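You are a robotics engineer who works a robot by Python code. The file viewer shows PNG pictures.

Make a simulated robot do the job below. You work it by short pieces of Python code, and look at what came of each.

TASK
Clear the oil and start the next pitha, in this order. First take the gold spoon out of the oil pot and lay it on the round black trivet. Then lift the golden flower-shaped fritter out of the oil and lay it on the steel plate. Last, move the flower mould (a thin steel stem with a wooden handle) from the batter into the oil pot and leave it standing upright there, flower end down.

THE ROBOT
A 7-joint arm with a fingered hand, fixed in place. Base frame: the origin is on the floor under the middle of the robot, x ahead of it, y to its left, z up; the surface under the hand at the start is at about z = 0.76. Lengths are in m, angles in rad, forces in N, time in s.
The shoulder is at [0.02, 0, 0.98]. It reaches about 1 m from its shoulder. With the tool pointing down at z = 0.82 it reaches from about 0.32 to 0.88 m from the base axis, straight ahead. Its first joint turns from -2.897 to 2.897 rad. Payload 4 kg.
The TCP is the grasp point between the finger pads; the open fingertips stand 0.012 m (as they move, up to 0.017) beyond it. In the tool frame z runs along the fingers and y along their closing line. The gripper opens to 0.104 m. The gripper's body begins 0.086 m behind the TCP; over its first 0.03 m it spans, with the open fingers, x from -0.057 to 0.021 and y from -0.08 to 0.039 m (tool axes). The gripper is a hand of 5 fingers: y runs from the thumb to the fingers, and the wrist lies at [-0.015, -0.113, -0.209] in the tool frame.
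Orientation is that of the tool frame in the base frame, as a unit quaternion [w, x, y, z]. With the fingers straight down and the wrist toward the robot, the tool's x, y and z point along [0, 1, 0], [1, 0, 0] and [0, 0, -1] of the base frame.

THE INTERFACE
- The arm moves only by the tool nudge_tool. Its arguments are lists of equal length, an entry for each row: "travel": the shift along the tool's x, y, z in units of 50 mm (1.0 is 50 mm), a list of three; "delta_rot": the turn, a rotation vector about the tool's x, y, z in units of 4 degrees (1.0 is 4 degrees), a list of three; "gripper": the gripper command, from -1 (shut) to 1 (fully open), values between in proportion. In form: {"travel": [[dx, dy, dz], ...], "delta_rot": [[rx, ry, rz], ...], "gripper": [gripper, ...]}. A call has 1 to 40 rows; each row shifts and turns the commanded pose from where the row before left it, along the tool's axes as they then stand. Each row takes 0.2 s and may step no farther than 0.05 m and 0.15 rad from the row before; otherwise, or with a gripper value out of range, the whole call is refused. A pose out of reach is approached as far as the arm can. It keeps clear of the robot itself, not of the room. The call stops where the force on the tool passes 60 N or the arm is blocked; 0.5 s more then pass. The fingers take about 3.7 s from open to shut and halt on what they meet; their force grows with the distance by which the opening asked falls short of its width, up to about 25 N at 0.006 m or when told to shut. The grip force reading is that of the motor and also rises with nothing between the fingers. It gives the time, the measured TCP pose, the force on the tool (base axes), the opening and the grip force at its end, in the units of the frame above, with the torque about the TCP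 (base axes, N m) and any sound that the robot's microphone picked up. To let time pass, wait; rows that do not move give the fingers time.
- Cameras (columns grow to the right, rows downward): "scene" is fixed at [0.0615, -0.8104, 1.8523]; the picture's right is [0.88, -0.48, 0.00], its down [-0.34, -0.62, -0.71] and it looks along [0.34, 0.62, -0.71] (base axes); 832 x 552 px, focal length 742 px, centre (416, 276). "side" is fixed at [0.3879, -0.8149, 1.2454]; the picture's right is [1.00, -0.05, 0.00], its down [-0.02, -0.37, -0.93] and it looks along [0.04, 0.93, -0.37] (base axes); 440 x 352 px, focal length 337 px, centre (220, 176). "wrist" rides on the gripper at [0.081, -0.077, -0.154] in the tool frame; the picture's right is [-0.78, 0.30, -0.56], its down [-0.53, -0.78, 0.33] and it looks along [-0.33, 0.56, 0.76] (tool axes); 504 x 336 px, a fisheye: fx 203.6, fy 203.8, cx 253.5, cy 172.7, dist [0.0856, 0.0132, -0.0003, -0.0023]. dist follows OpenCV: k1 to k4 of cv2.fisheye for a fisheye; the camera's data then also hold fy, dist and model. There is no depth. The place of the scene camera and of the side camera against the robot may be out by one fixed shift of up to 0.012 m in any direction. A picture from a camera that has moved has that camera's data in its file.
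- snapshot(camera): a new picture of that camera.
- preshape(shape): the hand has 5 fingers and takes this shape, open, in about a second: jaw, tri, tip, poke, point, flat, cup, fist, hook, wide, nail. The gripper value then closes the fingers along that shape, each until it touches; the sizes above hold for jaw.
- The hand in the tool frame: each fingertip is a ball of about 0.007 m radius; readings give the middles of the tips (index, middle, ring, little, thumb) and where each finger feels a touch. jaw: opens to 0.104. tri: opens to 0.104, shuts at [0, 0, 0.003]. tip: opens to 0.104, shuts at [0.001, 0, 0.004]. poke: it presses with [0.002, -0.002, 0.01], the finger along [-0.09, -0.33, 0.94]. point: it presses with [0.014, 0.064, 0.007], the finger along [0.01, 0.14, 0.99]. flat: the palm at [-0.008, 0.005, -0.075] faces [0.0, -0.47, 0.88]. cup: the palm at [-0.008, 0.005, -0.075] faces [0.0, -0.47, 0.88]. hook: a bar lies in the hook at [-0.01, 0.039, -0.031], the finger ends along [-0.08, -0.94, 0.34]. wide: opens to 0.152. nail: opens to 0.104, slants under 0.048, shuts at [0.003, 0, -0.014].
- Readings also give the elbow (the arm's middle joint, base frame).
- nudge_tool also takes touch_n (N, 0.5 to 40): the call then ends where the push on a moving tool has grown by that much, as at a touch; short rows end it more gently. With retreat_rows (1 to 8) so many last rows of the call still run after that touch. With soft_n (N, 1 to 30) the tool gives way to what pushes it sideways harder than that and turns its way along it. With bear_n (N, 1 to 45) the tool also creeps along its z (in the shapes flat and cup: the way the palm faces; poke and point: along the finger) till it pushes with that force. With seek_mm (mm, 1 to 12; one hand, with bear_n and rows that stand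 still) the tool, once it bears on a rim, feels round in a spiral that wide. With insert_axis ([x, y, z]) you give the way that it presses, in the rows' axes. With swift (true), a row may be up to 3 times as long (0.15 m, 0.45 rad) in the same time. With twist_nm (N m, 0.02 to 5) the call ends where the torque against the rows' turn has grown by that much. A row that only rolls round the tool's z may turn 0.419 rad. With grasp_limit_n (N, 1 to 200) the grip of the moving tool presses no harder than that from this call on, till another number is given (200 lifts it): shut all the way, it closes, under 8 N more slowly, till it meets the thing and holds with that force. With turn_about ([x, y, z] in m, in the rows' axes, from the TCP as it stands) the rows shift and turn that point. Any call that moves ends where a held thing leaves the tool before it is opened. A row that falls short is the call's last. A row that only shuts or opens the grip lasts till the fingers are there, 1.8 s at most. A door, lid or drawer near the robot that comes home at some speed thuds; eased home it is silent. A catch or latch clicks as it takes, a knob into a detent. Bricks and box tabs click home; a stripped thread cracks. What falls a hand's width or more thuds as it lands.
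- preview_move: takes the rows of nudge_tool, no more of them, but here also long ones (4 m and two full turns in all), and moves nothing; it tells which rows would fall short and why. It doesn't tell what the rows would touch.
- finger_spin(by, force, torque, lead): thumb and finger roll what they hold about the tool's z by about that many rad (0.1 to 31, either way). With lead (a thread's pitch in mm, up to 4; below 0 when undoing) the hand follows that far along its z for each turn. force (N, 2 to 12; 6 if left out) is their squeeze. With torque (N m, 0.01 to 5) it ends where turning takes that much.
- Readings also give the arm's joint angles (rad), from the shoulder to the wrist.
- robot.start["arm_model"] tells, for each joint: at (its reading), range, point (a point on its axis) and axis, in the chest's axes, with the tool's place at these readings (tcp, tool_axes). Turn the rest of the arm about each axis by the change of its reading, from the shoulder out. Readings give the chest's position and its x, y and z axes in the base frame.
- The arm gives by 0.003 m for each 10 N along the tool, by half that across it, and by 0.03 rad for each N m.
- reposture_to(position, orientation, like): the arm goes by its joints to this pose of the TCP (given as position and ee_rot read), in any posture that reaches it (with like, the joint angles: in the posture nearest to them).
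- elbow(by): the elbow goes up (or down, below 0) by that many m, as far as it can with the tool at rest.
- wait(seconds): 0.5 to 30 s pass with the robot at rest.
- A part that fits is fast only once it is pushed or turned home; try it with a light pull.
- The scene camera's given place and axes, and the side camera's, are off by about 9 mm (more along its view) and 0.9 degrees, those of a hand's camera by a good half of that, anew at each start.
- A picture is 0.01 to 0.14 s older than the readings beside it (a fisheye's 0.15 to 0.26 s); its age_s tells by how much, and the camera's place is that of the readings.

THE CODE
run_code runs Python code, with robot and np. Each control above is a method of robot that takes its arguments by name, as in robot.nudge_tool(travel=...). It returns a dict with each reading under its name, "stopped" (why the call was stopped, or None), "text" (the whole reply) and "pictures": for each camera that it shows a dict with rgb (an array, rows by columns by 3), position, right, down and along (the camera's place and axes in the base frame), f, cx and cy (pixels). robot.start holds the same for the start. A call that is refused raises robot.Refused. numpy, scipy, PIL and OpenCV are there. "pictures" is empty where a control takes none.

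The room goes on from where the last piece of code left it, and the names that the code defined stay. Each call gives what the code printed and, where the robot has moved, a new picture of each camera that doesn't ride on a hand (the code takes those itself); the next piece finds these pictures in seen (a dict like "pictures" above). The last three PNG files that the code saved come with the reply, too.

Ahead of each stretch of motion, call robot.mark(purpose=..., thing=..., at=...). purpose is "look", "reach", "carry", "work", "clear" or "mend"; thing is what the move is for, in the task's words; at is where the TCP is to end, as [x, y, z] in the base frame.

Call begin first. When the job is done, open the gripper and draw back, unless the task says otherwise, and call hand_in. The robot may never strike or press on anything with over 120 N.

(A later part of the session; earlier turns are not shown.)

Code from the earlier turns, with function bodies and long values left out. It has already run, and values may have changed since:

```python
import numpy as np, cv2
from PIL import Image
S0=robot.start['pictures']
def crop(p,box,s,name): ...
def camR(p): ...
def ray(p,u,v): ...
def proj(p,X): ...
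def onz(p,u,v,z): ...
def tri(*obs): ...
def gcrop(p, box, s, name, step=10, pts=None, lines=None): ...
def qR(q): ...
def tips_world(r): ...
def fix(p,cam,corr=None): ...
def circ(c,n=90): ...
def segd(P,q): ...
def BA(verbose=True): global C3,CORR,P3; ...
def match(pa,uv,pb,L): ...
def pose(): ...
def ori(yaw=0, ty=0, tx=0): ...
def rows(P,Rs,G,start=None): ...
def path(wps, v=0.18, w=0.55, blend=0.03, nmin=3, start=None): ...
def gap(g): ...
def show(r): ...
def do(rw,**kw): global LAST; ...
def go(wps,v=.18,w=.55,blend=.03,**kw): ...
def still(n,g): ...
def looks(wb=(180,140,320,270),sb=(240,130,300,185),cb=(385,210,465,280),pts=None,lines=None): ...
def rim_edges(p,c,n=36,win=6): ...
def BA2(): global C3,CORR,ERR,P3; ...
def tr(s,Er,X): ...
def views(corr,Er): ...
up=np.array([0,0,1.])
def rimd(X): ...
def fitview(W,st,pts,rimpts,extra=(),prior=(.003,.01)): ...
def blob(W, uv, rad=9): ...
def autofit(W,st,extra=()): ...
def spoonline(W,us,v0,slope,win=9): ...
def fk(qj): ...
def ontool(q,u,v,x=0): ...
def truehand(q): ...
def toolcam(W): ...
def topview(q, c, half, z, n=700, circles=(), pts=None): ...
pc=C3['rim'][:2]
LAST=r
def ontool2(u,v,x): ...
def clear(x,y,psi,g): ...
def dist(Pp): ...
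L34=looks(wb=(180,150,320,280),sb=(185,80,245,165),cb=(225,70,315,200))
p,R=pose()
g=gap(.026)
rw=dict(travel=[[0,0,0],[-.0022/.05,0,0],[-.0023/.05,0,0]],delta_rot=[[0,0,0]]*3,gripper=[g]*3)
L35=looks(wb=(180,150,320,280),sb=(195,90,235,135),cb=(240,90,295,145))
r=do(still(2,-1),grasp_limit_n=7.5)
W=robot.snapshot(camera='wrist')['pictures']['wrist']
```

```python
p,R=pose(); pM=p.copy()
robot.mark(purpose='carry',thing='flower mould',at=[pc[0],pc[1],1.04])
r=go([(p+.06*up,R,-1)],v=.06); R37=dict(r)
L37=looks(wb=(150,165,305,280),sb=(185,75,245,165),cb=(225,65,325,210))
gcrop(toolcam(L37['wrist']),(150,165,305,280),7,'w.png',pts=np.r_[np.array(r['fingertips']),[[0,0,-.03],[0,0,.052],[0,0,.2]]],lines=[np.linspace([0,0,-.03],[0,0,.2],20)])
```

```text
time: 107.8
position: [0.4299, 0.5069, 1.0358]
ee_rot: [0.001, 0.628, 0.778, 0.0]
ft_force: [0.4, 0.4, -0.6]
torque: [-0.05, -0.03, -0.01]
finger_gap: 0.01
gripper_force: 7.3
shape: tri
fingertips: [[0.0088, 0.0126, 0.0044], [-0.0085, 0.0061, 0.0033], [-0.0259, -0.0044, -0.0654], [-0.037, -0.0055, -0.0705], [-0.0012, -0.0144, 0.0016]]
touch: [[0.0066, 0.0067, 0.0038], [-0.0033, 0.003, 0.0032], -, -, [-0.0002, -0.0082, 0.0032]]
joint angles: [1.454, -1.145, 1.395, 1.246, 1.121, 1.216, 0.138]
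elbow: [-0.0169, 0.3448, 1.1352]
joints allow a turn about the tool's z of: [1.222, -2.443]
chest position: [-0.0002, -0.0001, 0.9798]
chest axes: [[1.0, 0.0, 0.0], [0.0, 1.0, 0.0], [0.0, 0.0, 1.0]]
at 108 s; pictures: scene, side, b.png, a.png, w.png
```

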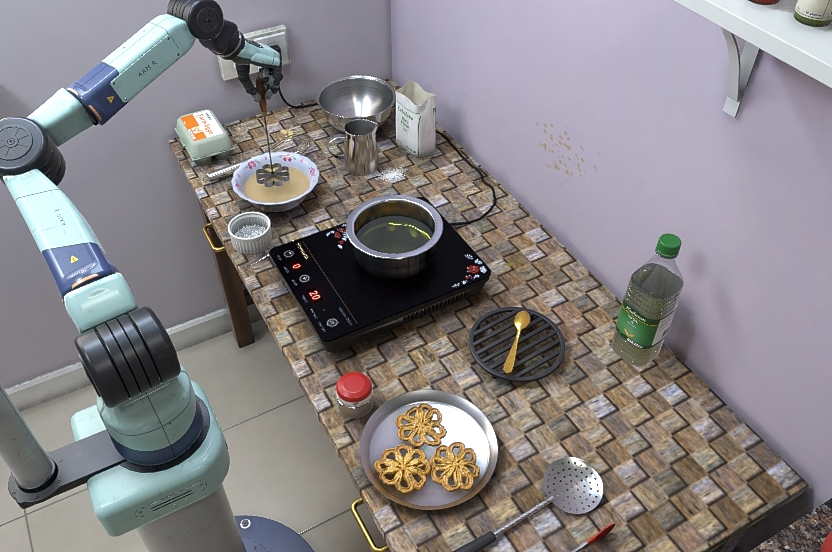

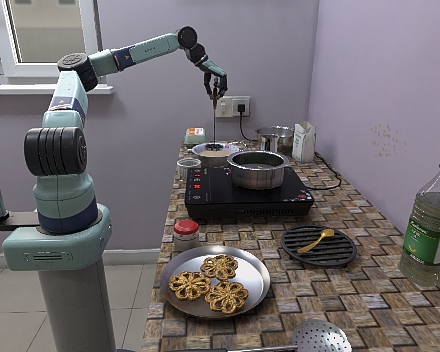

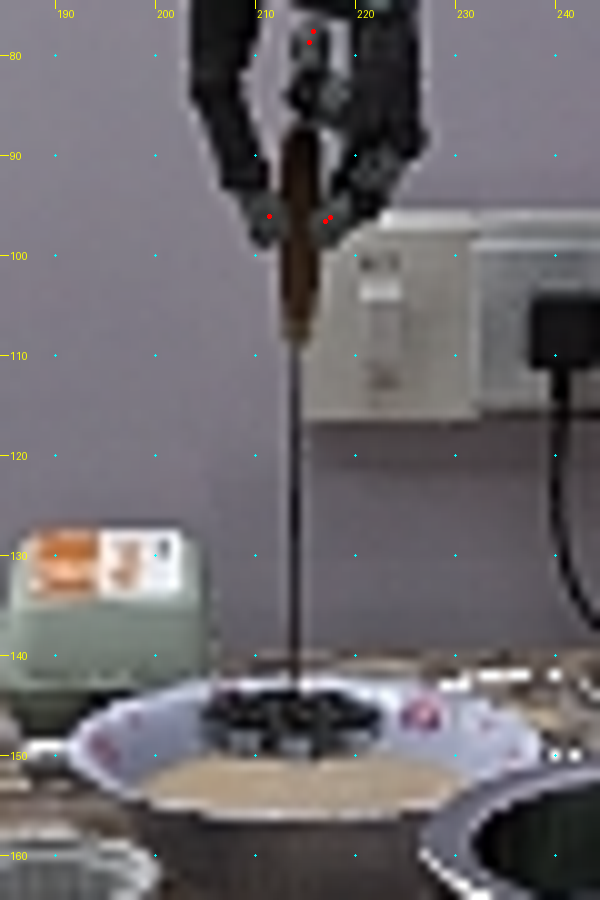

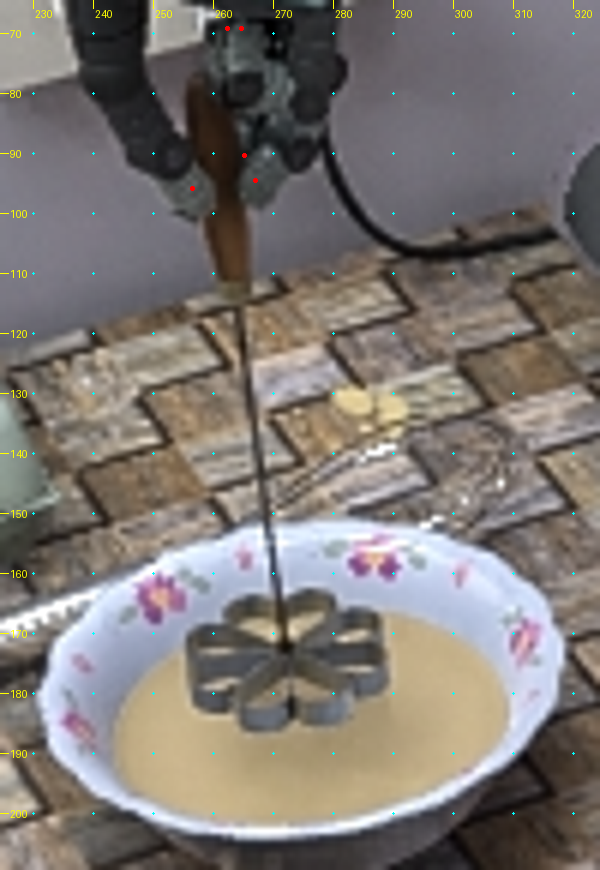

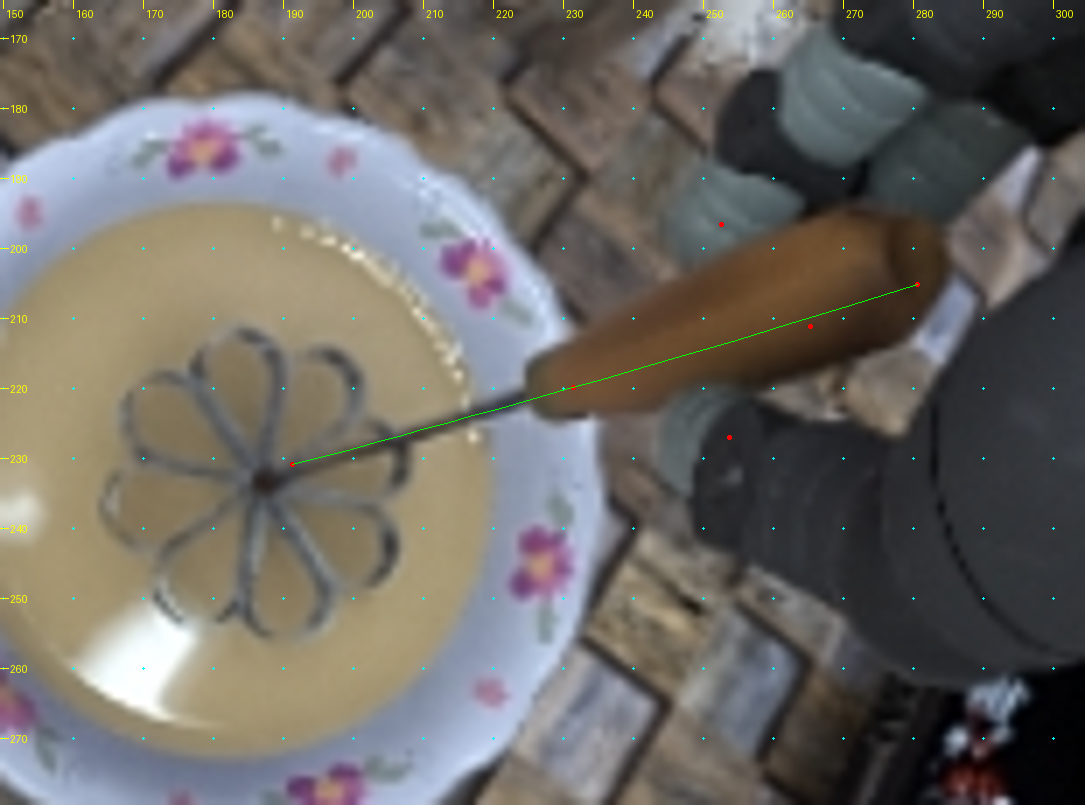

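```python
V37={c:fix(L37[c],c) for c in L37}
p,R=pose()
fl,er=tri((V37['wrist'],187.3,233.3),(V37['scene'],272,172.7),(V37['side'],213.8,145.5)); print(fl,er,fl-p)
Rk=ori(2); offs=Rk@R.T@(fl-p); T=np.array([pc[0]-offs[0]*.7,pc[1]-offs[1]*.7,0])
robot.mark(purpose='carry',thing='flower mould',at=(T+1.04*up).tolist())
wps=[([p[0]+.01,p[1]-.035,1.142],ori(10),-1),(T+1.15*up,Rk,-1),(T+1.058*up,Rk,-1)]
P,Rs,G=path(wps,v=.14,w=.4,blend=.035); rw=rows(P,Rs,G)
print([round(float(rimd(circ([a[0],a[1],a[2]-.213,.04],24)).min()),3) for a in P])
pv=robot.preview_move(**rw)['text']; print(len(P),pv)
if pv.startswith('every row'):
    r=do(rw); R38=dict(r)
    L38=looks(wb=(130,160,310,300),sb=(220,70,300,195),cb=(335,130,455,280),lines=[circ(C3['rim'])])
```

```text
[0.4232 0.5094 0.8334] [0.0003, 0.0008, 0.001] [-0.0067  0.0025 -0.2024]
[0.236, 0.232, 0.225, 0.216, 0.206, 0.19, 0.167, 0.141, 0.115, 0.089, 0.065, 0.044, 0.035, 0.035, 0.036, 0.037, 0.038, 0.042, 0.036, 0.032, 0.032, 0.032, 0.032]
23 every row is in reach
fingertips at the last pose, as now bent (base frame): [[0.562, 0.16, 1.052], [0.557, 0.143, 1.053], [0.546, 0.124, 1.121], [0.547, 0.113, 1.126], [0.536, 0.149, 1.054]]
time: 112.9
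position: [0.5521, 0.1529, 1.0554]
ee_rot: [-0.001, 0.694, 0.72, 0.002]
ft_force: [0.0, 0.1, -1.0]
torque: [-0.02, 0.01, -0.02]
finger_gap: 0.0087
gripper_force: 7.7
shape: tri
fingertips: [[0.0088, 0.0126, 0.0044], [-0.0085, 0.0061, 0.0033], [-0.0252, -0.0038, -0.0663], [-0.0366, -0.0049, -0.0702], [0.0004, -0.0146, 0.0031]]
touch: [[0.0072, 0.0075, 0.0036], [-0.0037, 0.0028, 0.0025], -, -, [0.0014, -0.0085, 0.0026]]
joint angles: [1.808, -0.831, 1.419, 1.627, 1.112, 1.058, -0.483]
elbow: [0.0859, 0.2732, 1.2358]
joints allow a turn about the tool's z of: [1.92, -2.269]
chest position: [-0.0002, -0.0001, 0.9798]
chest axes: [[1.0, 0.0, 0.0], [0.0, 1.0, 0.0], [0.0, 0.0, 1.0]]
at 113 s; pictures: scene, side, w.png, b.png, a.png
```

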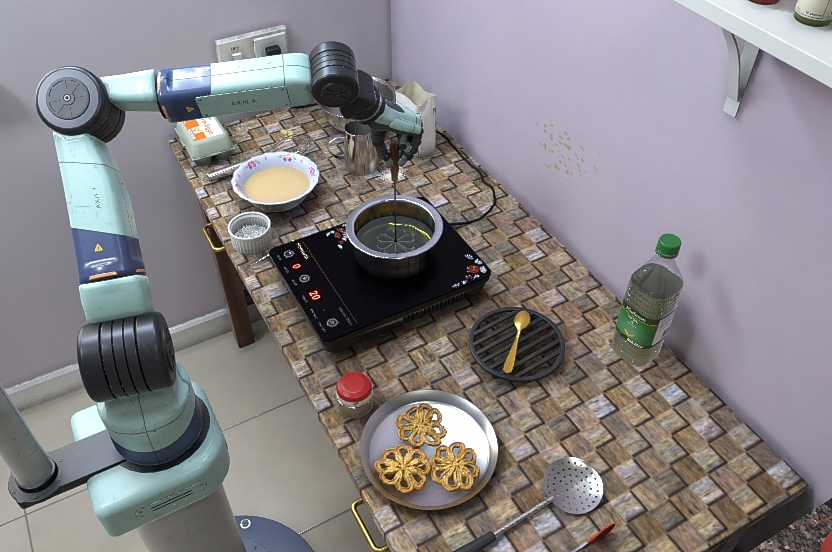

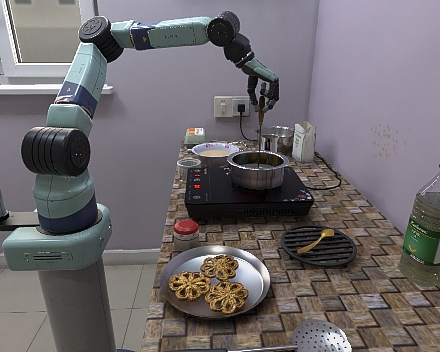

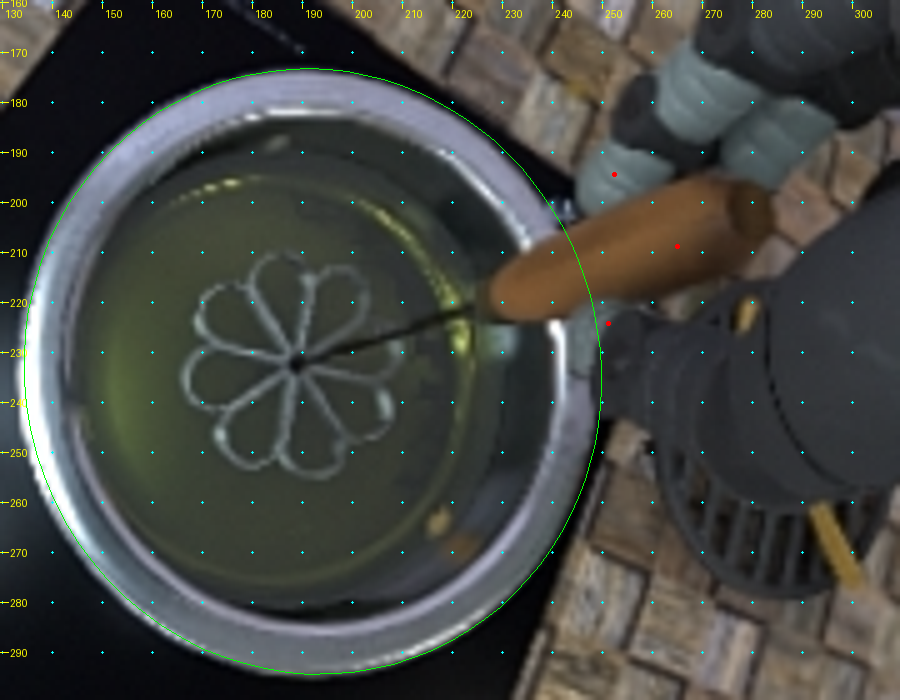

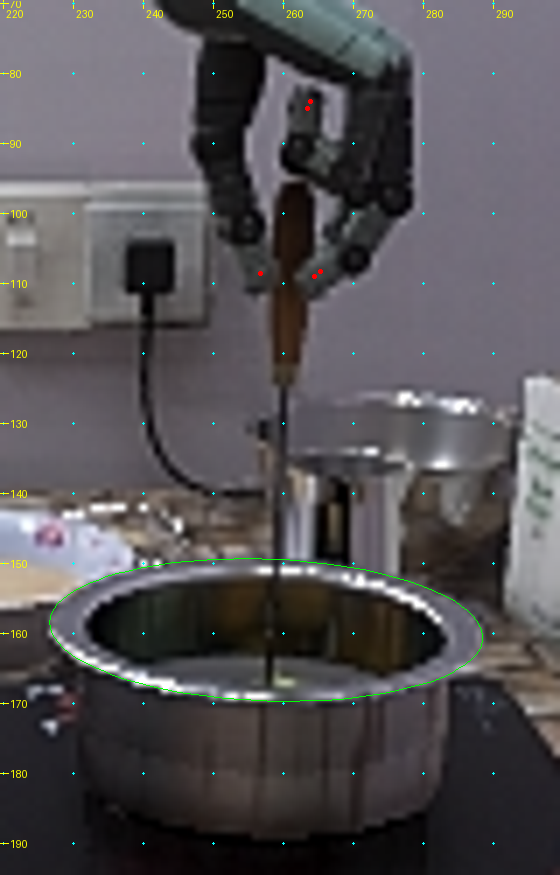

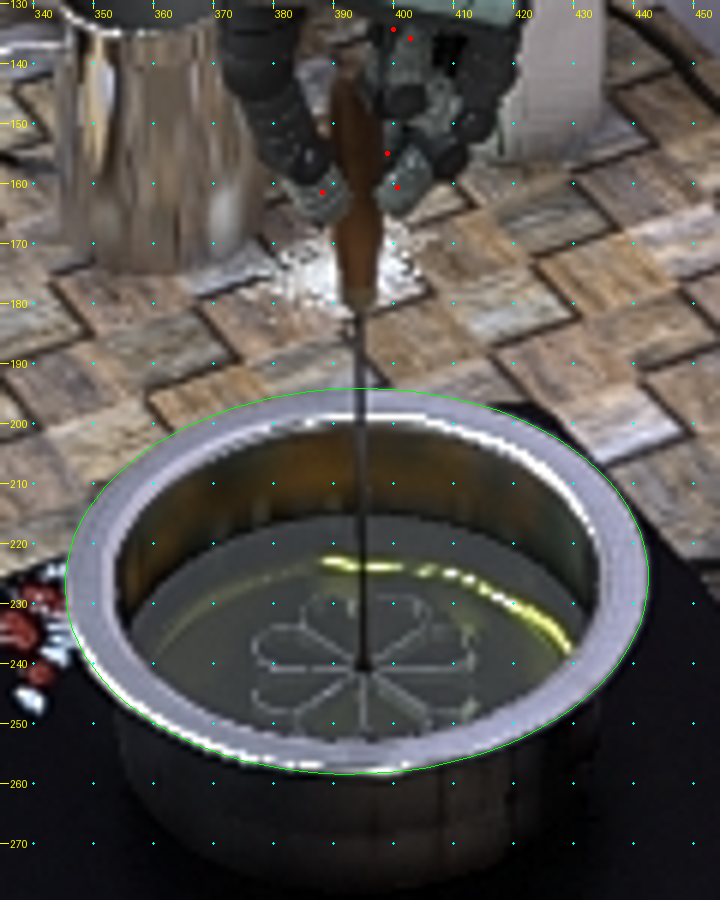

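```python
p,R=pose()
P=[p-d*up for d in (.003,.006,.009,.011,.013,.015,.017,.019,.021)]
r=do(rows(P,[R]*len(P),[-1]*len(P)),touch_n=1.5); R39=dict(r)
L39=looks(wb=(130,160,310,300),sb=(220,70,300,195),cb=(335,130,455,280),lines=[circ(C3['rim'])])
```

```text
time: 115.5
position: [0.5498, 0.1509, 1.0366]
ee_rot: [-0.001, 0.694, 0.72, 0.002]
ft_force: [0.7, -0.3, 1.0]
torque: [0.0, 0.0, 0.01]
finger_gap: 0.0087
gripper_force: 7.5
shape: tri
fingertips: [[0.0088, 0.0126, 0.0044], [-0.0085, 0.0061, 0.0033], [-0.0252, -0.0038, -0.0663], [-0.0366, -0.0049, -0.0702], [0.0004, -0.0146, 0.0031]]
touch: [[0.0077, 0.0064, 0.0037], [-0.0034, 0.0025, 0.0034], -, -, [0.0009, -0.0088, 0.0023]]
joint angles: [1.806, -0.848, 1.436, 1.667, 1.143, 1.028, -0.511]
elbow: [0.0884, 0.2735, 1.2305]
joints allow a turn about the tool's z of: [1.92, -2.269]
chest position: [-0.0002, -0.0001, 0.9798]
chest axes: [[1.0, 0.0, 0.0], [0.0, 1.0, 0.0], [0.0, 0.0, 1.0]]
stopped in row 9: the force on the tool changed by as much as was asked; the commanded pose now lies on the row's line, as far along as the tool got
at 115 s; pictures: scene, side, w.png, b.png, a.png
```

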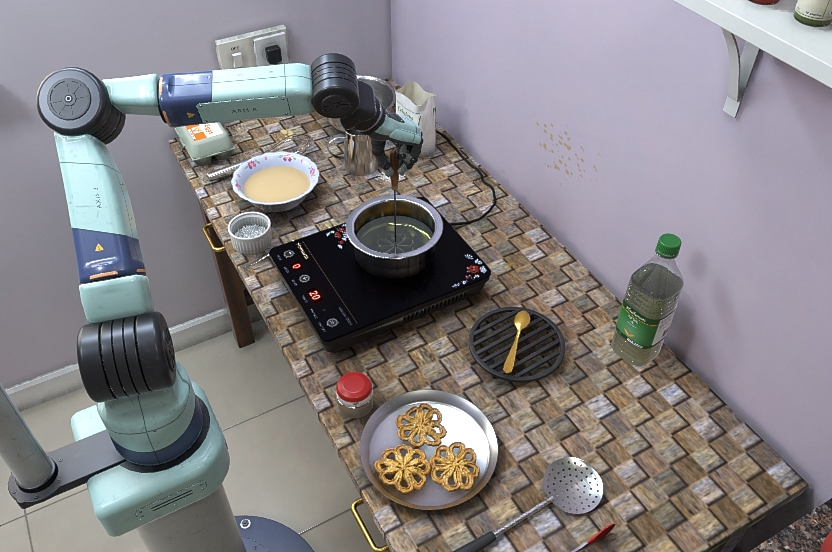

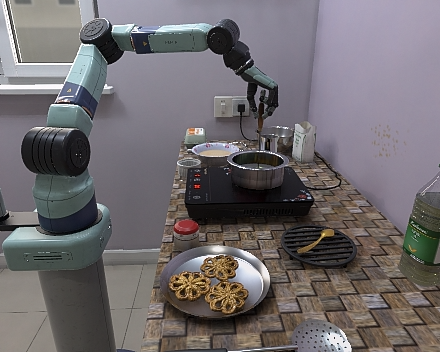

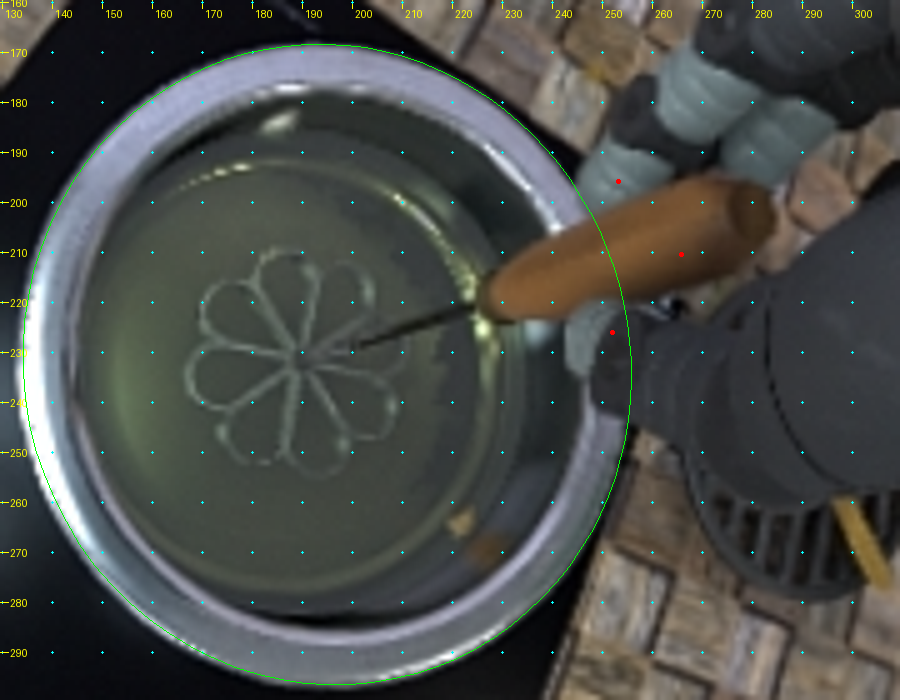

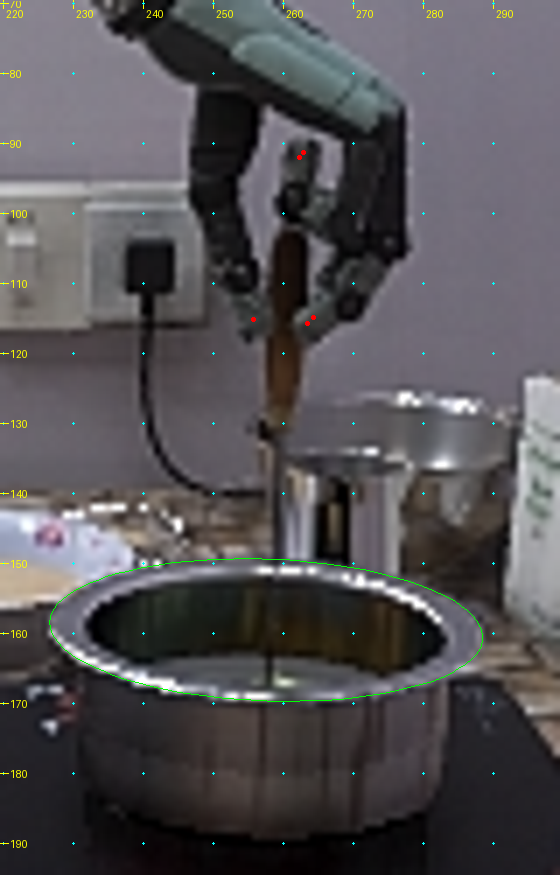

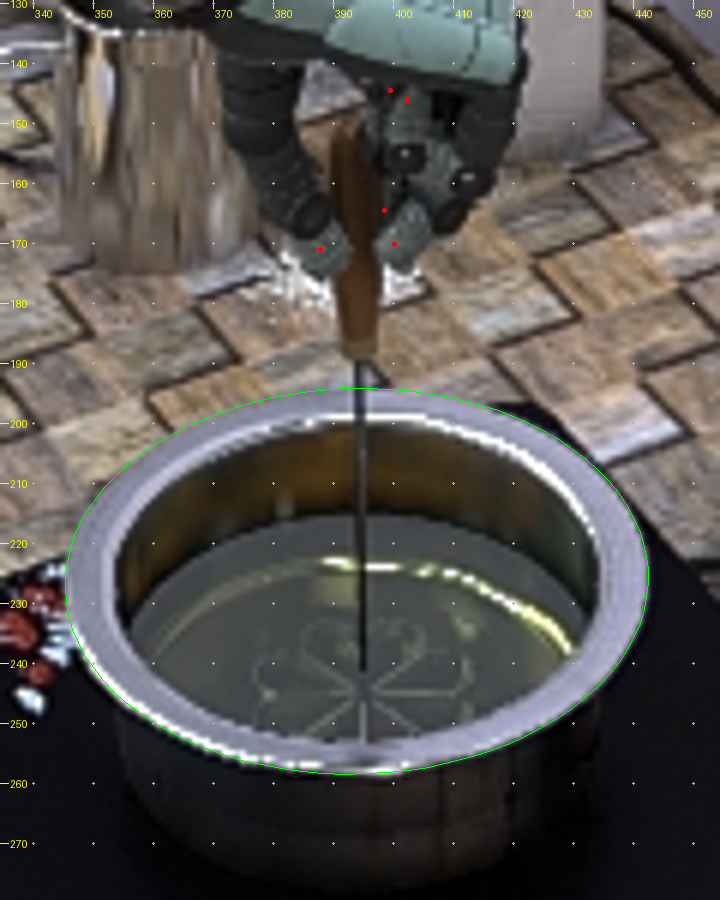

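```python
p,R=pose()
tg=np.array([.44,.21,1.2])
robot.mark(purpose='clear',thing='flower mould',at=tg.tolist())
r=do(still(1,gap(.042)))
r=go([(p+.085*up,R,gap(.07)),(tg,R,1.)],v=.13,blend=.025); R40=dict(r)
L40=looks(wb=(130,100,380,336),sb=(150,85,370,330),cb=(335,130,455,280),pts=[[0,0,0]])
V40={c:fix(L40[c],c) for c in L40}
gcrop(V40['side'],(225,90,295,195),9,'b.png')
d=np.abs(cv2.GaussianBlur(L40['scene']['rgb'],(3,3),0).astype(int)-cv2.GaussianBlur(S0['scene']['rgb'],(3,3),0).astype(int)).max(2)
Image.fromarray(np.clip(d*3,0,255).astype(np.uint8)).save('d.png')
```

```text
time: 116.9
position: [0.5499, 0.1509, 1.0365]
ee_rot: [-0.001, 0.694, 0.72, 0.002]
ft_force: [-0.3, -0.5, -0.1]
mean force: [-0.08, 0.19, 0.17]
torque: [0.02, 0.04, -0.01]
finger_gap: 0.0415
gripper_force: 0.0
shape: tri
fingertips: [[0.0086, 0.0285, 0.004], [-0.0082, 0.0277, 0.0038], [-0.025, -0.0071, -0.0562], [-0.0371, -0.0083, -0.0624], [-0.0009, -0.0294, 0.0031]]
joint angles: [1.806, -0.848, 1.436, 1.667, 1.145, 1.028, -0.511]
elbow: [0.0884, 0.2735, 1.2305]
joints allow a turn about the tool's z of: [1.92, -2.269]
chest position: [-0.0002, -0.0001, 0.9798]
chest axes: [[1.0, 0.0, 0.0], [0.0, 1.0, 0.0], [0.0, 0.0, 1.0]]
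time: 119.8
position: [0.4414, 0.2081, 1.2012]
ee_rot: [-0.001, 0.695, 0.719, 0.003]
ft_force: [0.0, 0.2, 0.0]
torque: [-0.02, -0.02, -0.05]
finger_gap: 0.0947
gripper_force: 0.1
shape: tri
fingertips: [[0.0091, 0.0582, 0.002], [-0.0085, 0.0582, 0.003], [-0.025, -0.0071, -0.0562], [-0.0371, -0.0083, -0.0624], [0.0004, -0.0585, 0.0012]]
joint angles: [1.48, -0.798, 1.026, 1.482, 0.922, 1.389, -0.253]
elbow: [-0.0039, 0.2714, 1.2442]
joints allow a turn about the tool's z of: [1.396, -1.92]
chest position: [-0.0002, -0.0001, 0.9798]
chest axes: [[1.0, 0.0, 0.0], [0.0, 1.0, 0.0], [0.0, 0.0, 1.0]]
at 121 s; pictures: scene, side, a.png, b.png, d.png
```

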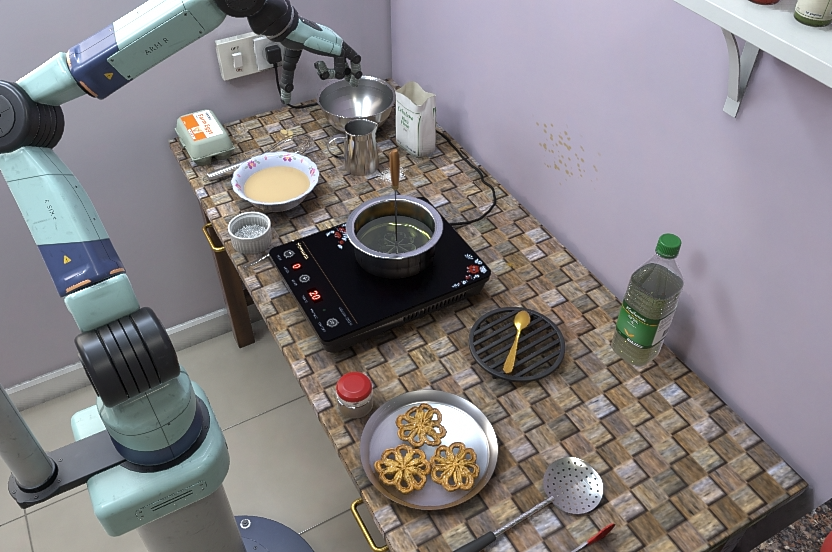

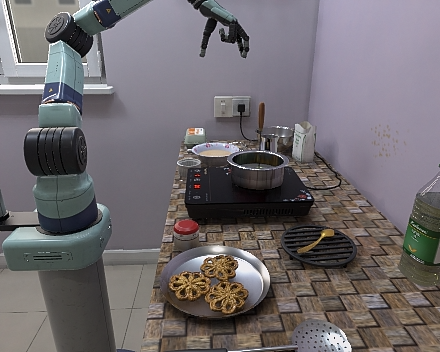

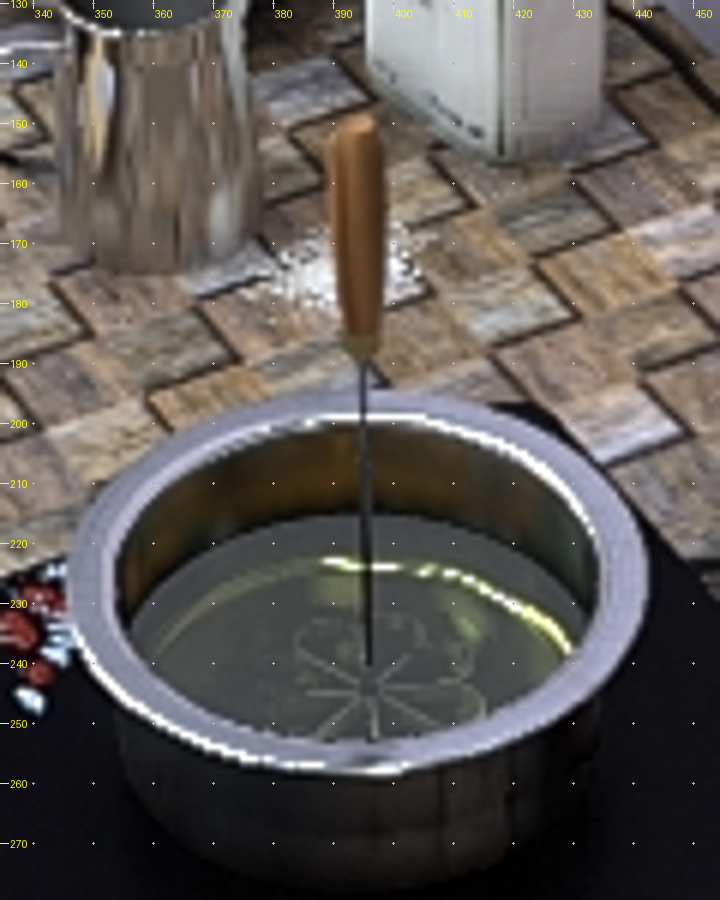

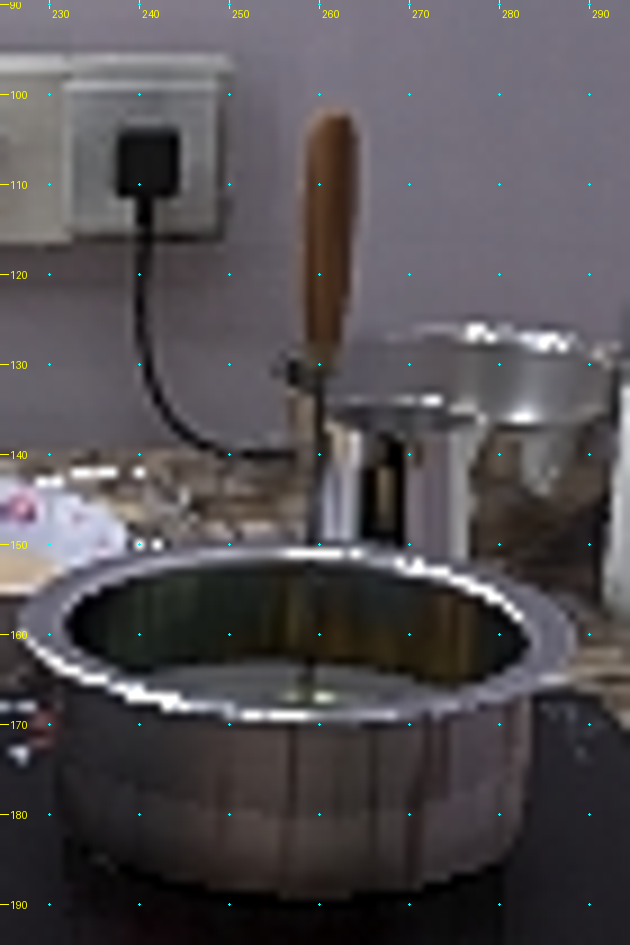

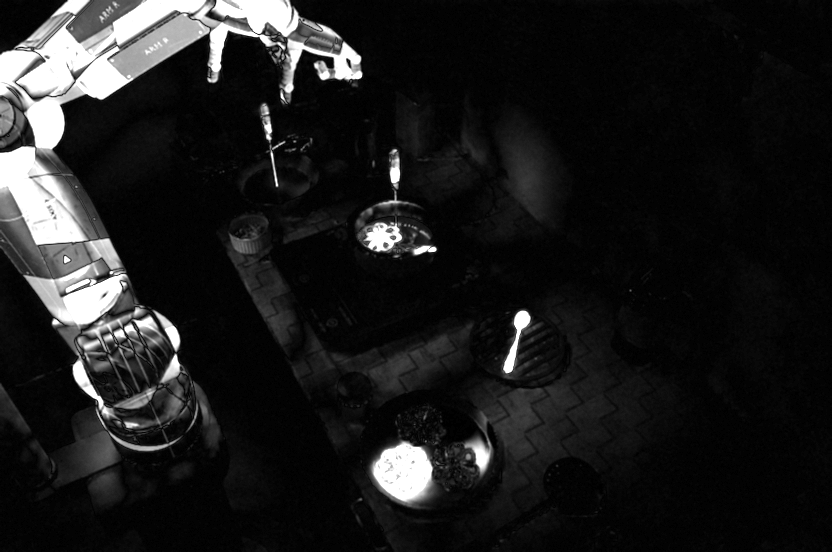

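```python
import time
a_=tri((V40['scene'],394,150),(V40['side'],261.7,102.2))[0]; b_=tri((V40['scene'],396,240.3),(V40['side'],258.7,167))[0]
v=a_-b_; print(a_,b_,'tilt deg',np.degrees(np.arccos(v[2]/np.linalg.norm(v))))
time.sleep(3)
N={c:robot.snapshot(camera=c)['pictures'][c] for c in ('scene','wrist')}
Image.fromarray(np.hstack([np.array(Image.fromarray(x['rgb']).crop((340,135,450,275)).resize((550,700),Image.BICUBIC)) for x in (L40['scene'],N['scene'])])).save('a.png')
crop(N['wrist'],(0,0,504,336),2,'w.png')
```

```text
[0.5521 0.1576 1.0694] [0.5447 0.1369 0.8756] tilt deg 6.471462839521468
at 124 s; pictures: a.png, w.png
```

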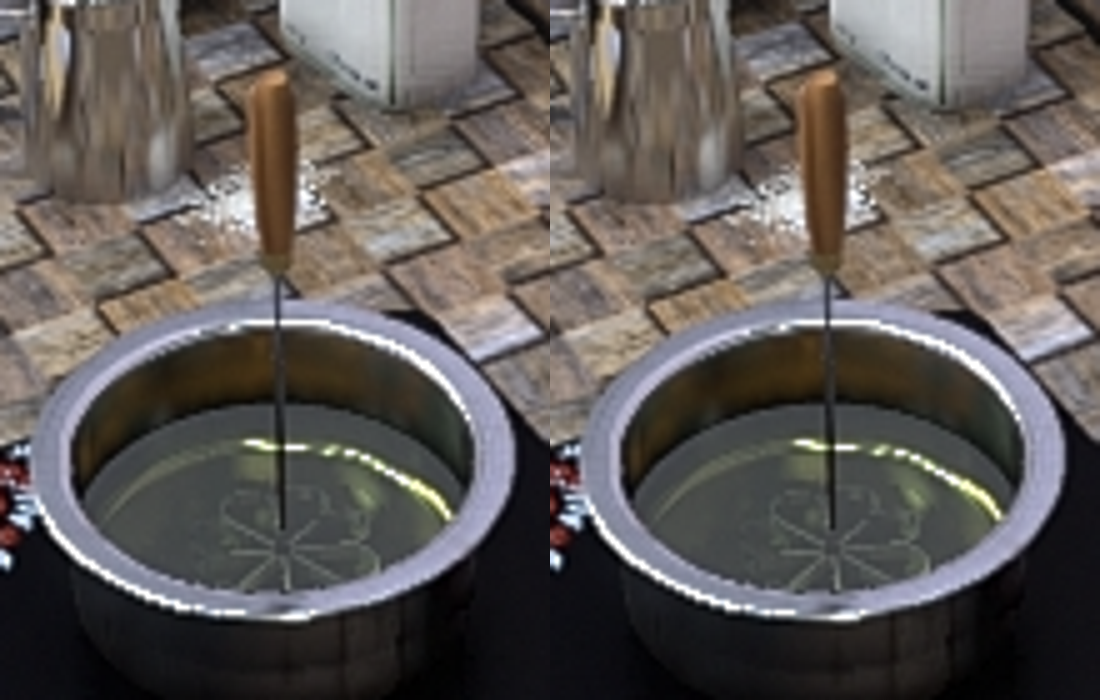

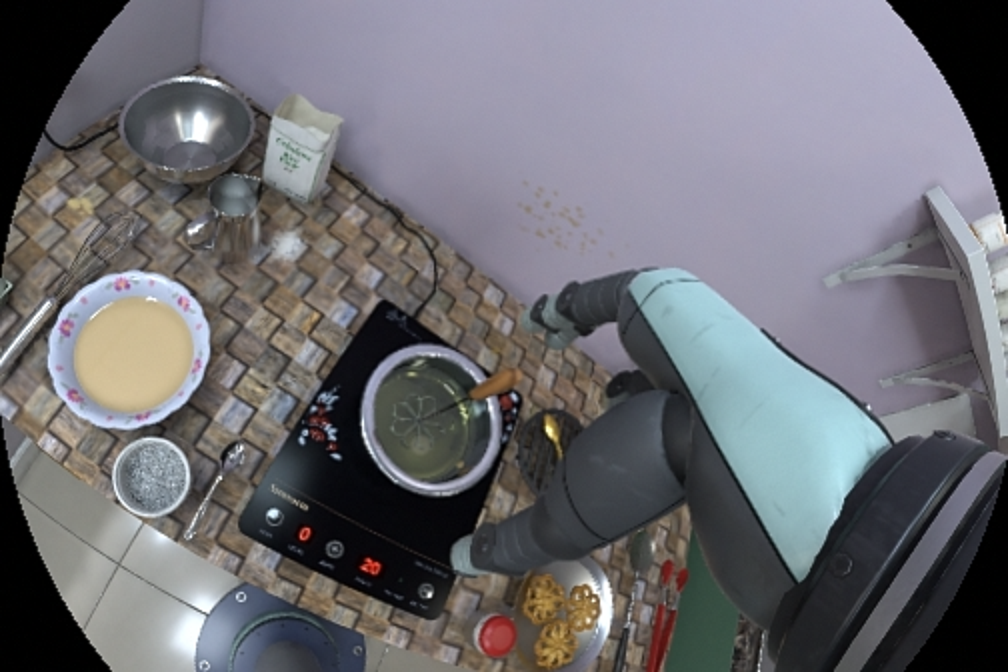

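```python
qw=fix(N['wrist'],'wrist'); qs=fix(N['scene'],'scene')
a_=tri((qs,394,150),(qw,258,187.5),(V40['side'],261.7,102.2)); b_=tri((qs,396,244),(qw,208.5,210.3))
v=a_[0]-b_[0]; print(a_,b_,onz(qs,396,240.3,.856),'tilt deg',np.degrees(np.arccos(v[2]/np.linalg.norm(v))))
```

```text
(array([0.5514, 0.1566, 1.0696]), [0.0005, 0.0008, 0.0005]) (array([0.5508, 0.1587, 0.8411]), [0.001, 0.001]) [0.5496 0.154  0.856 ] tilt deg 0.5476238985004219
at 124 s; pictures: none, as the robot has not moved
```

Request:
hand_in()

```text
Handed in.
```

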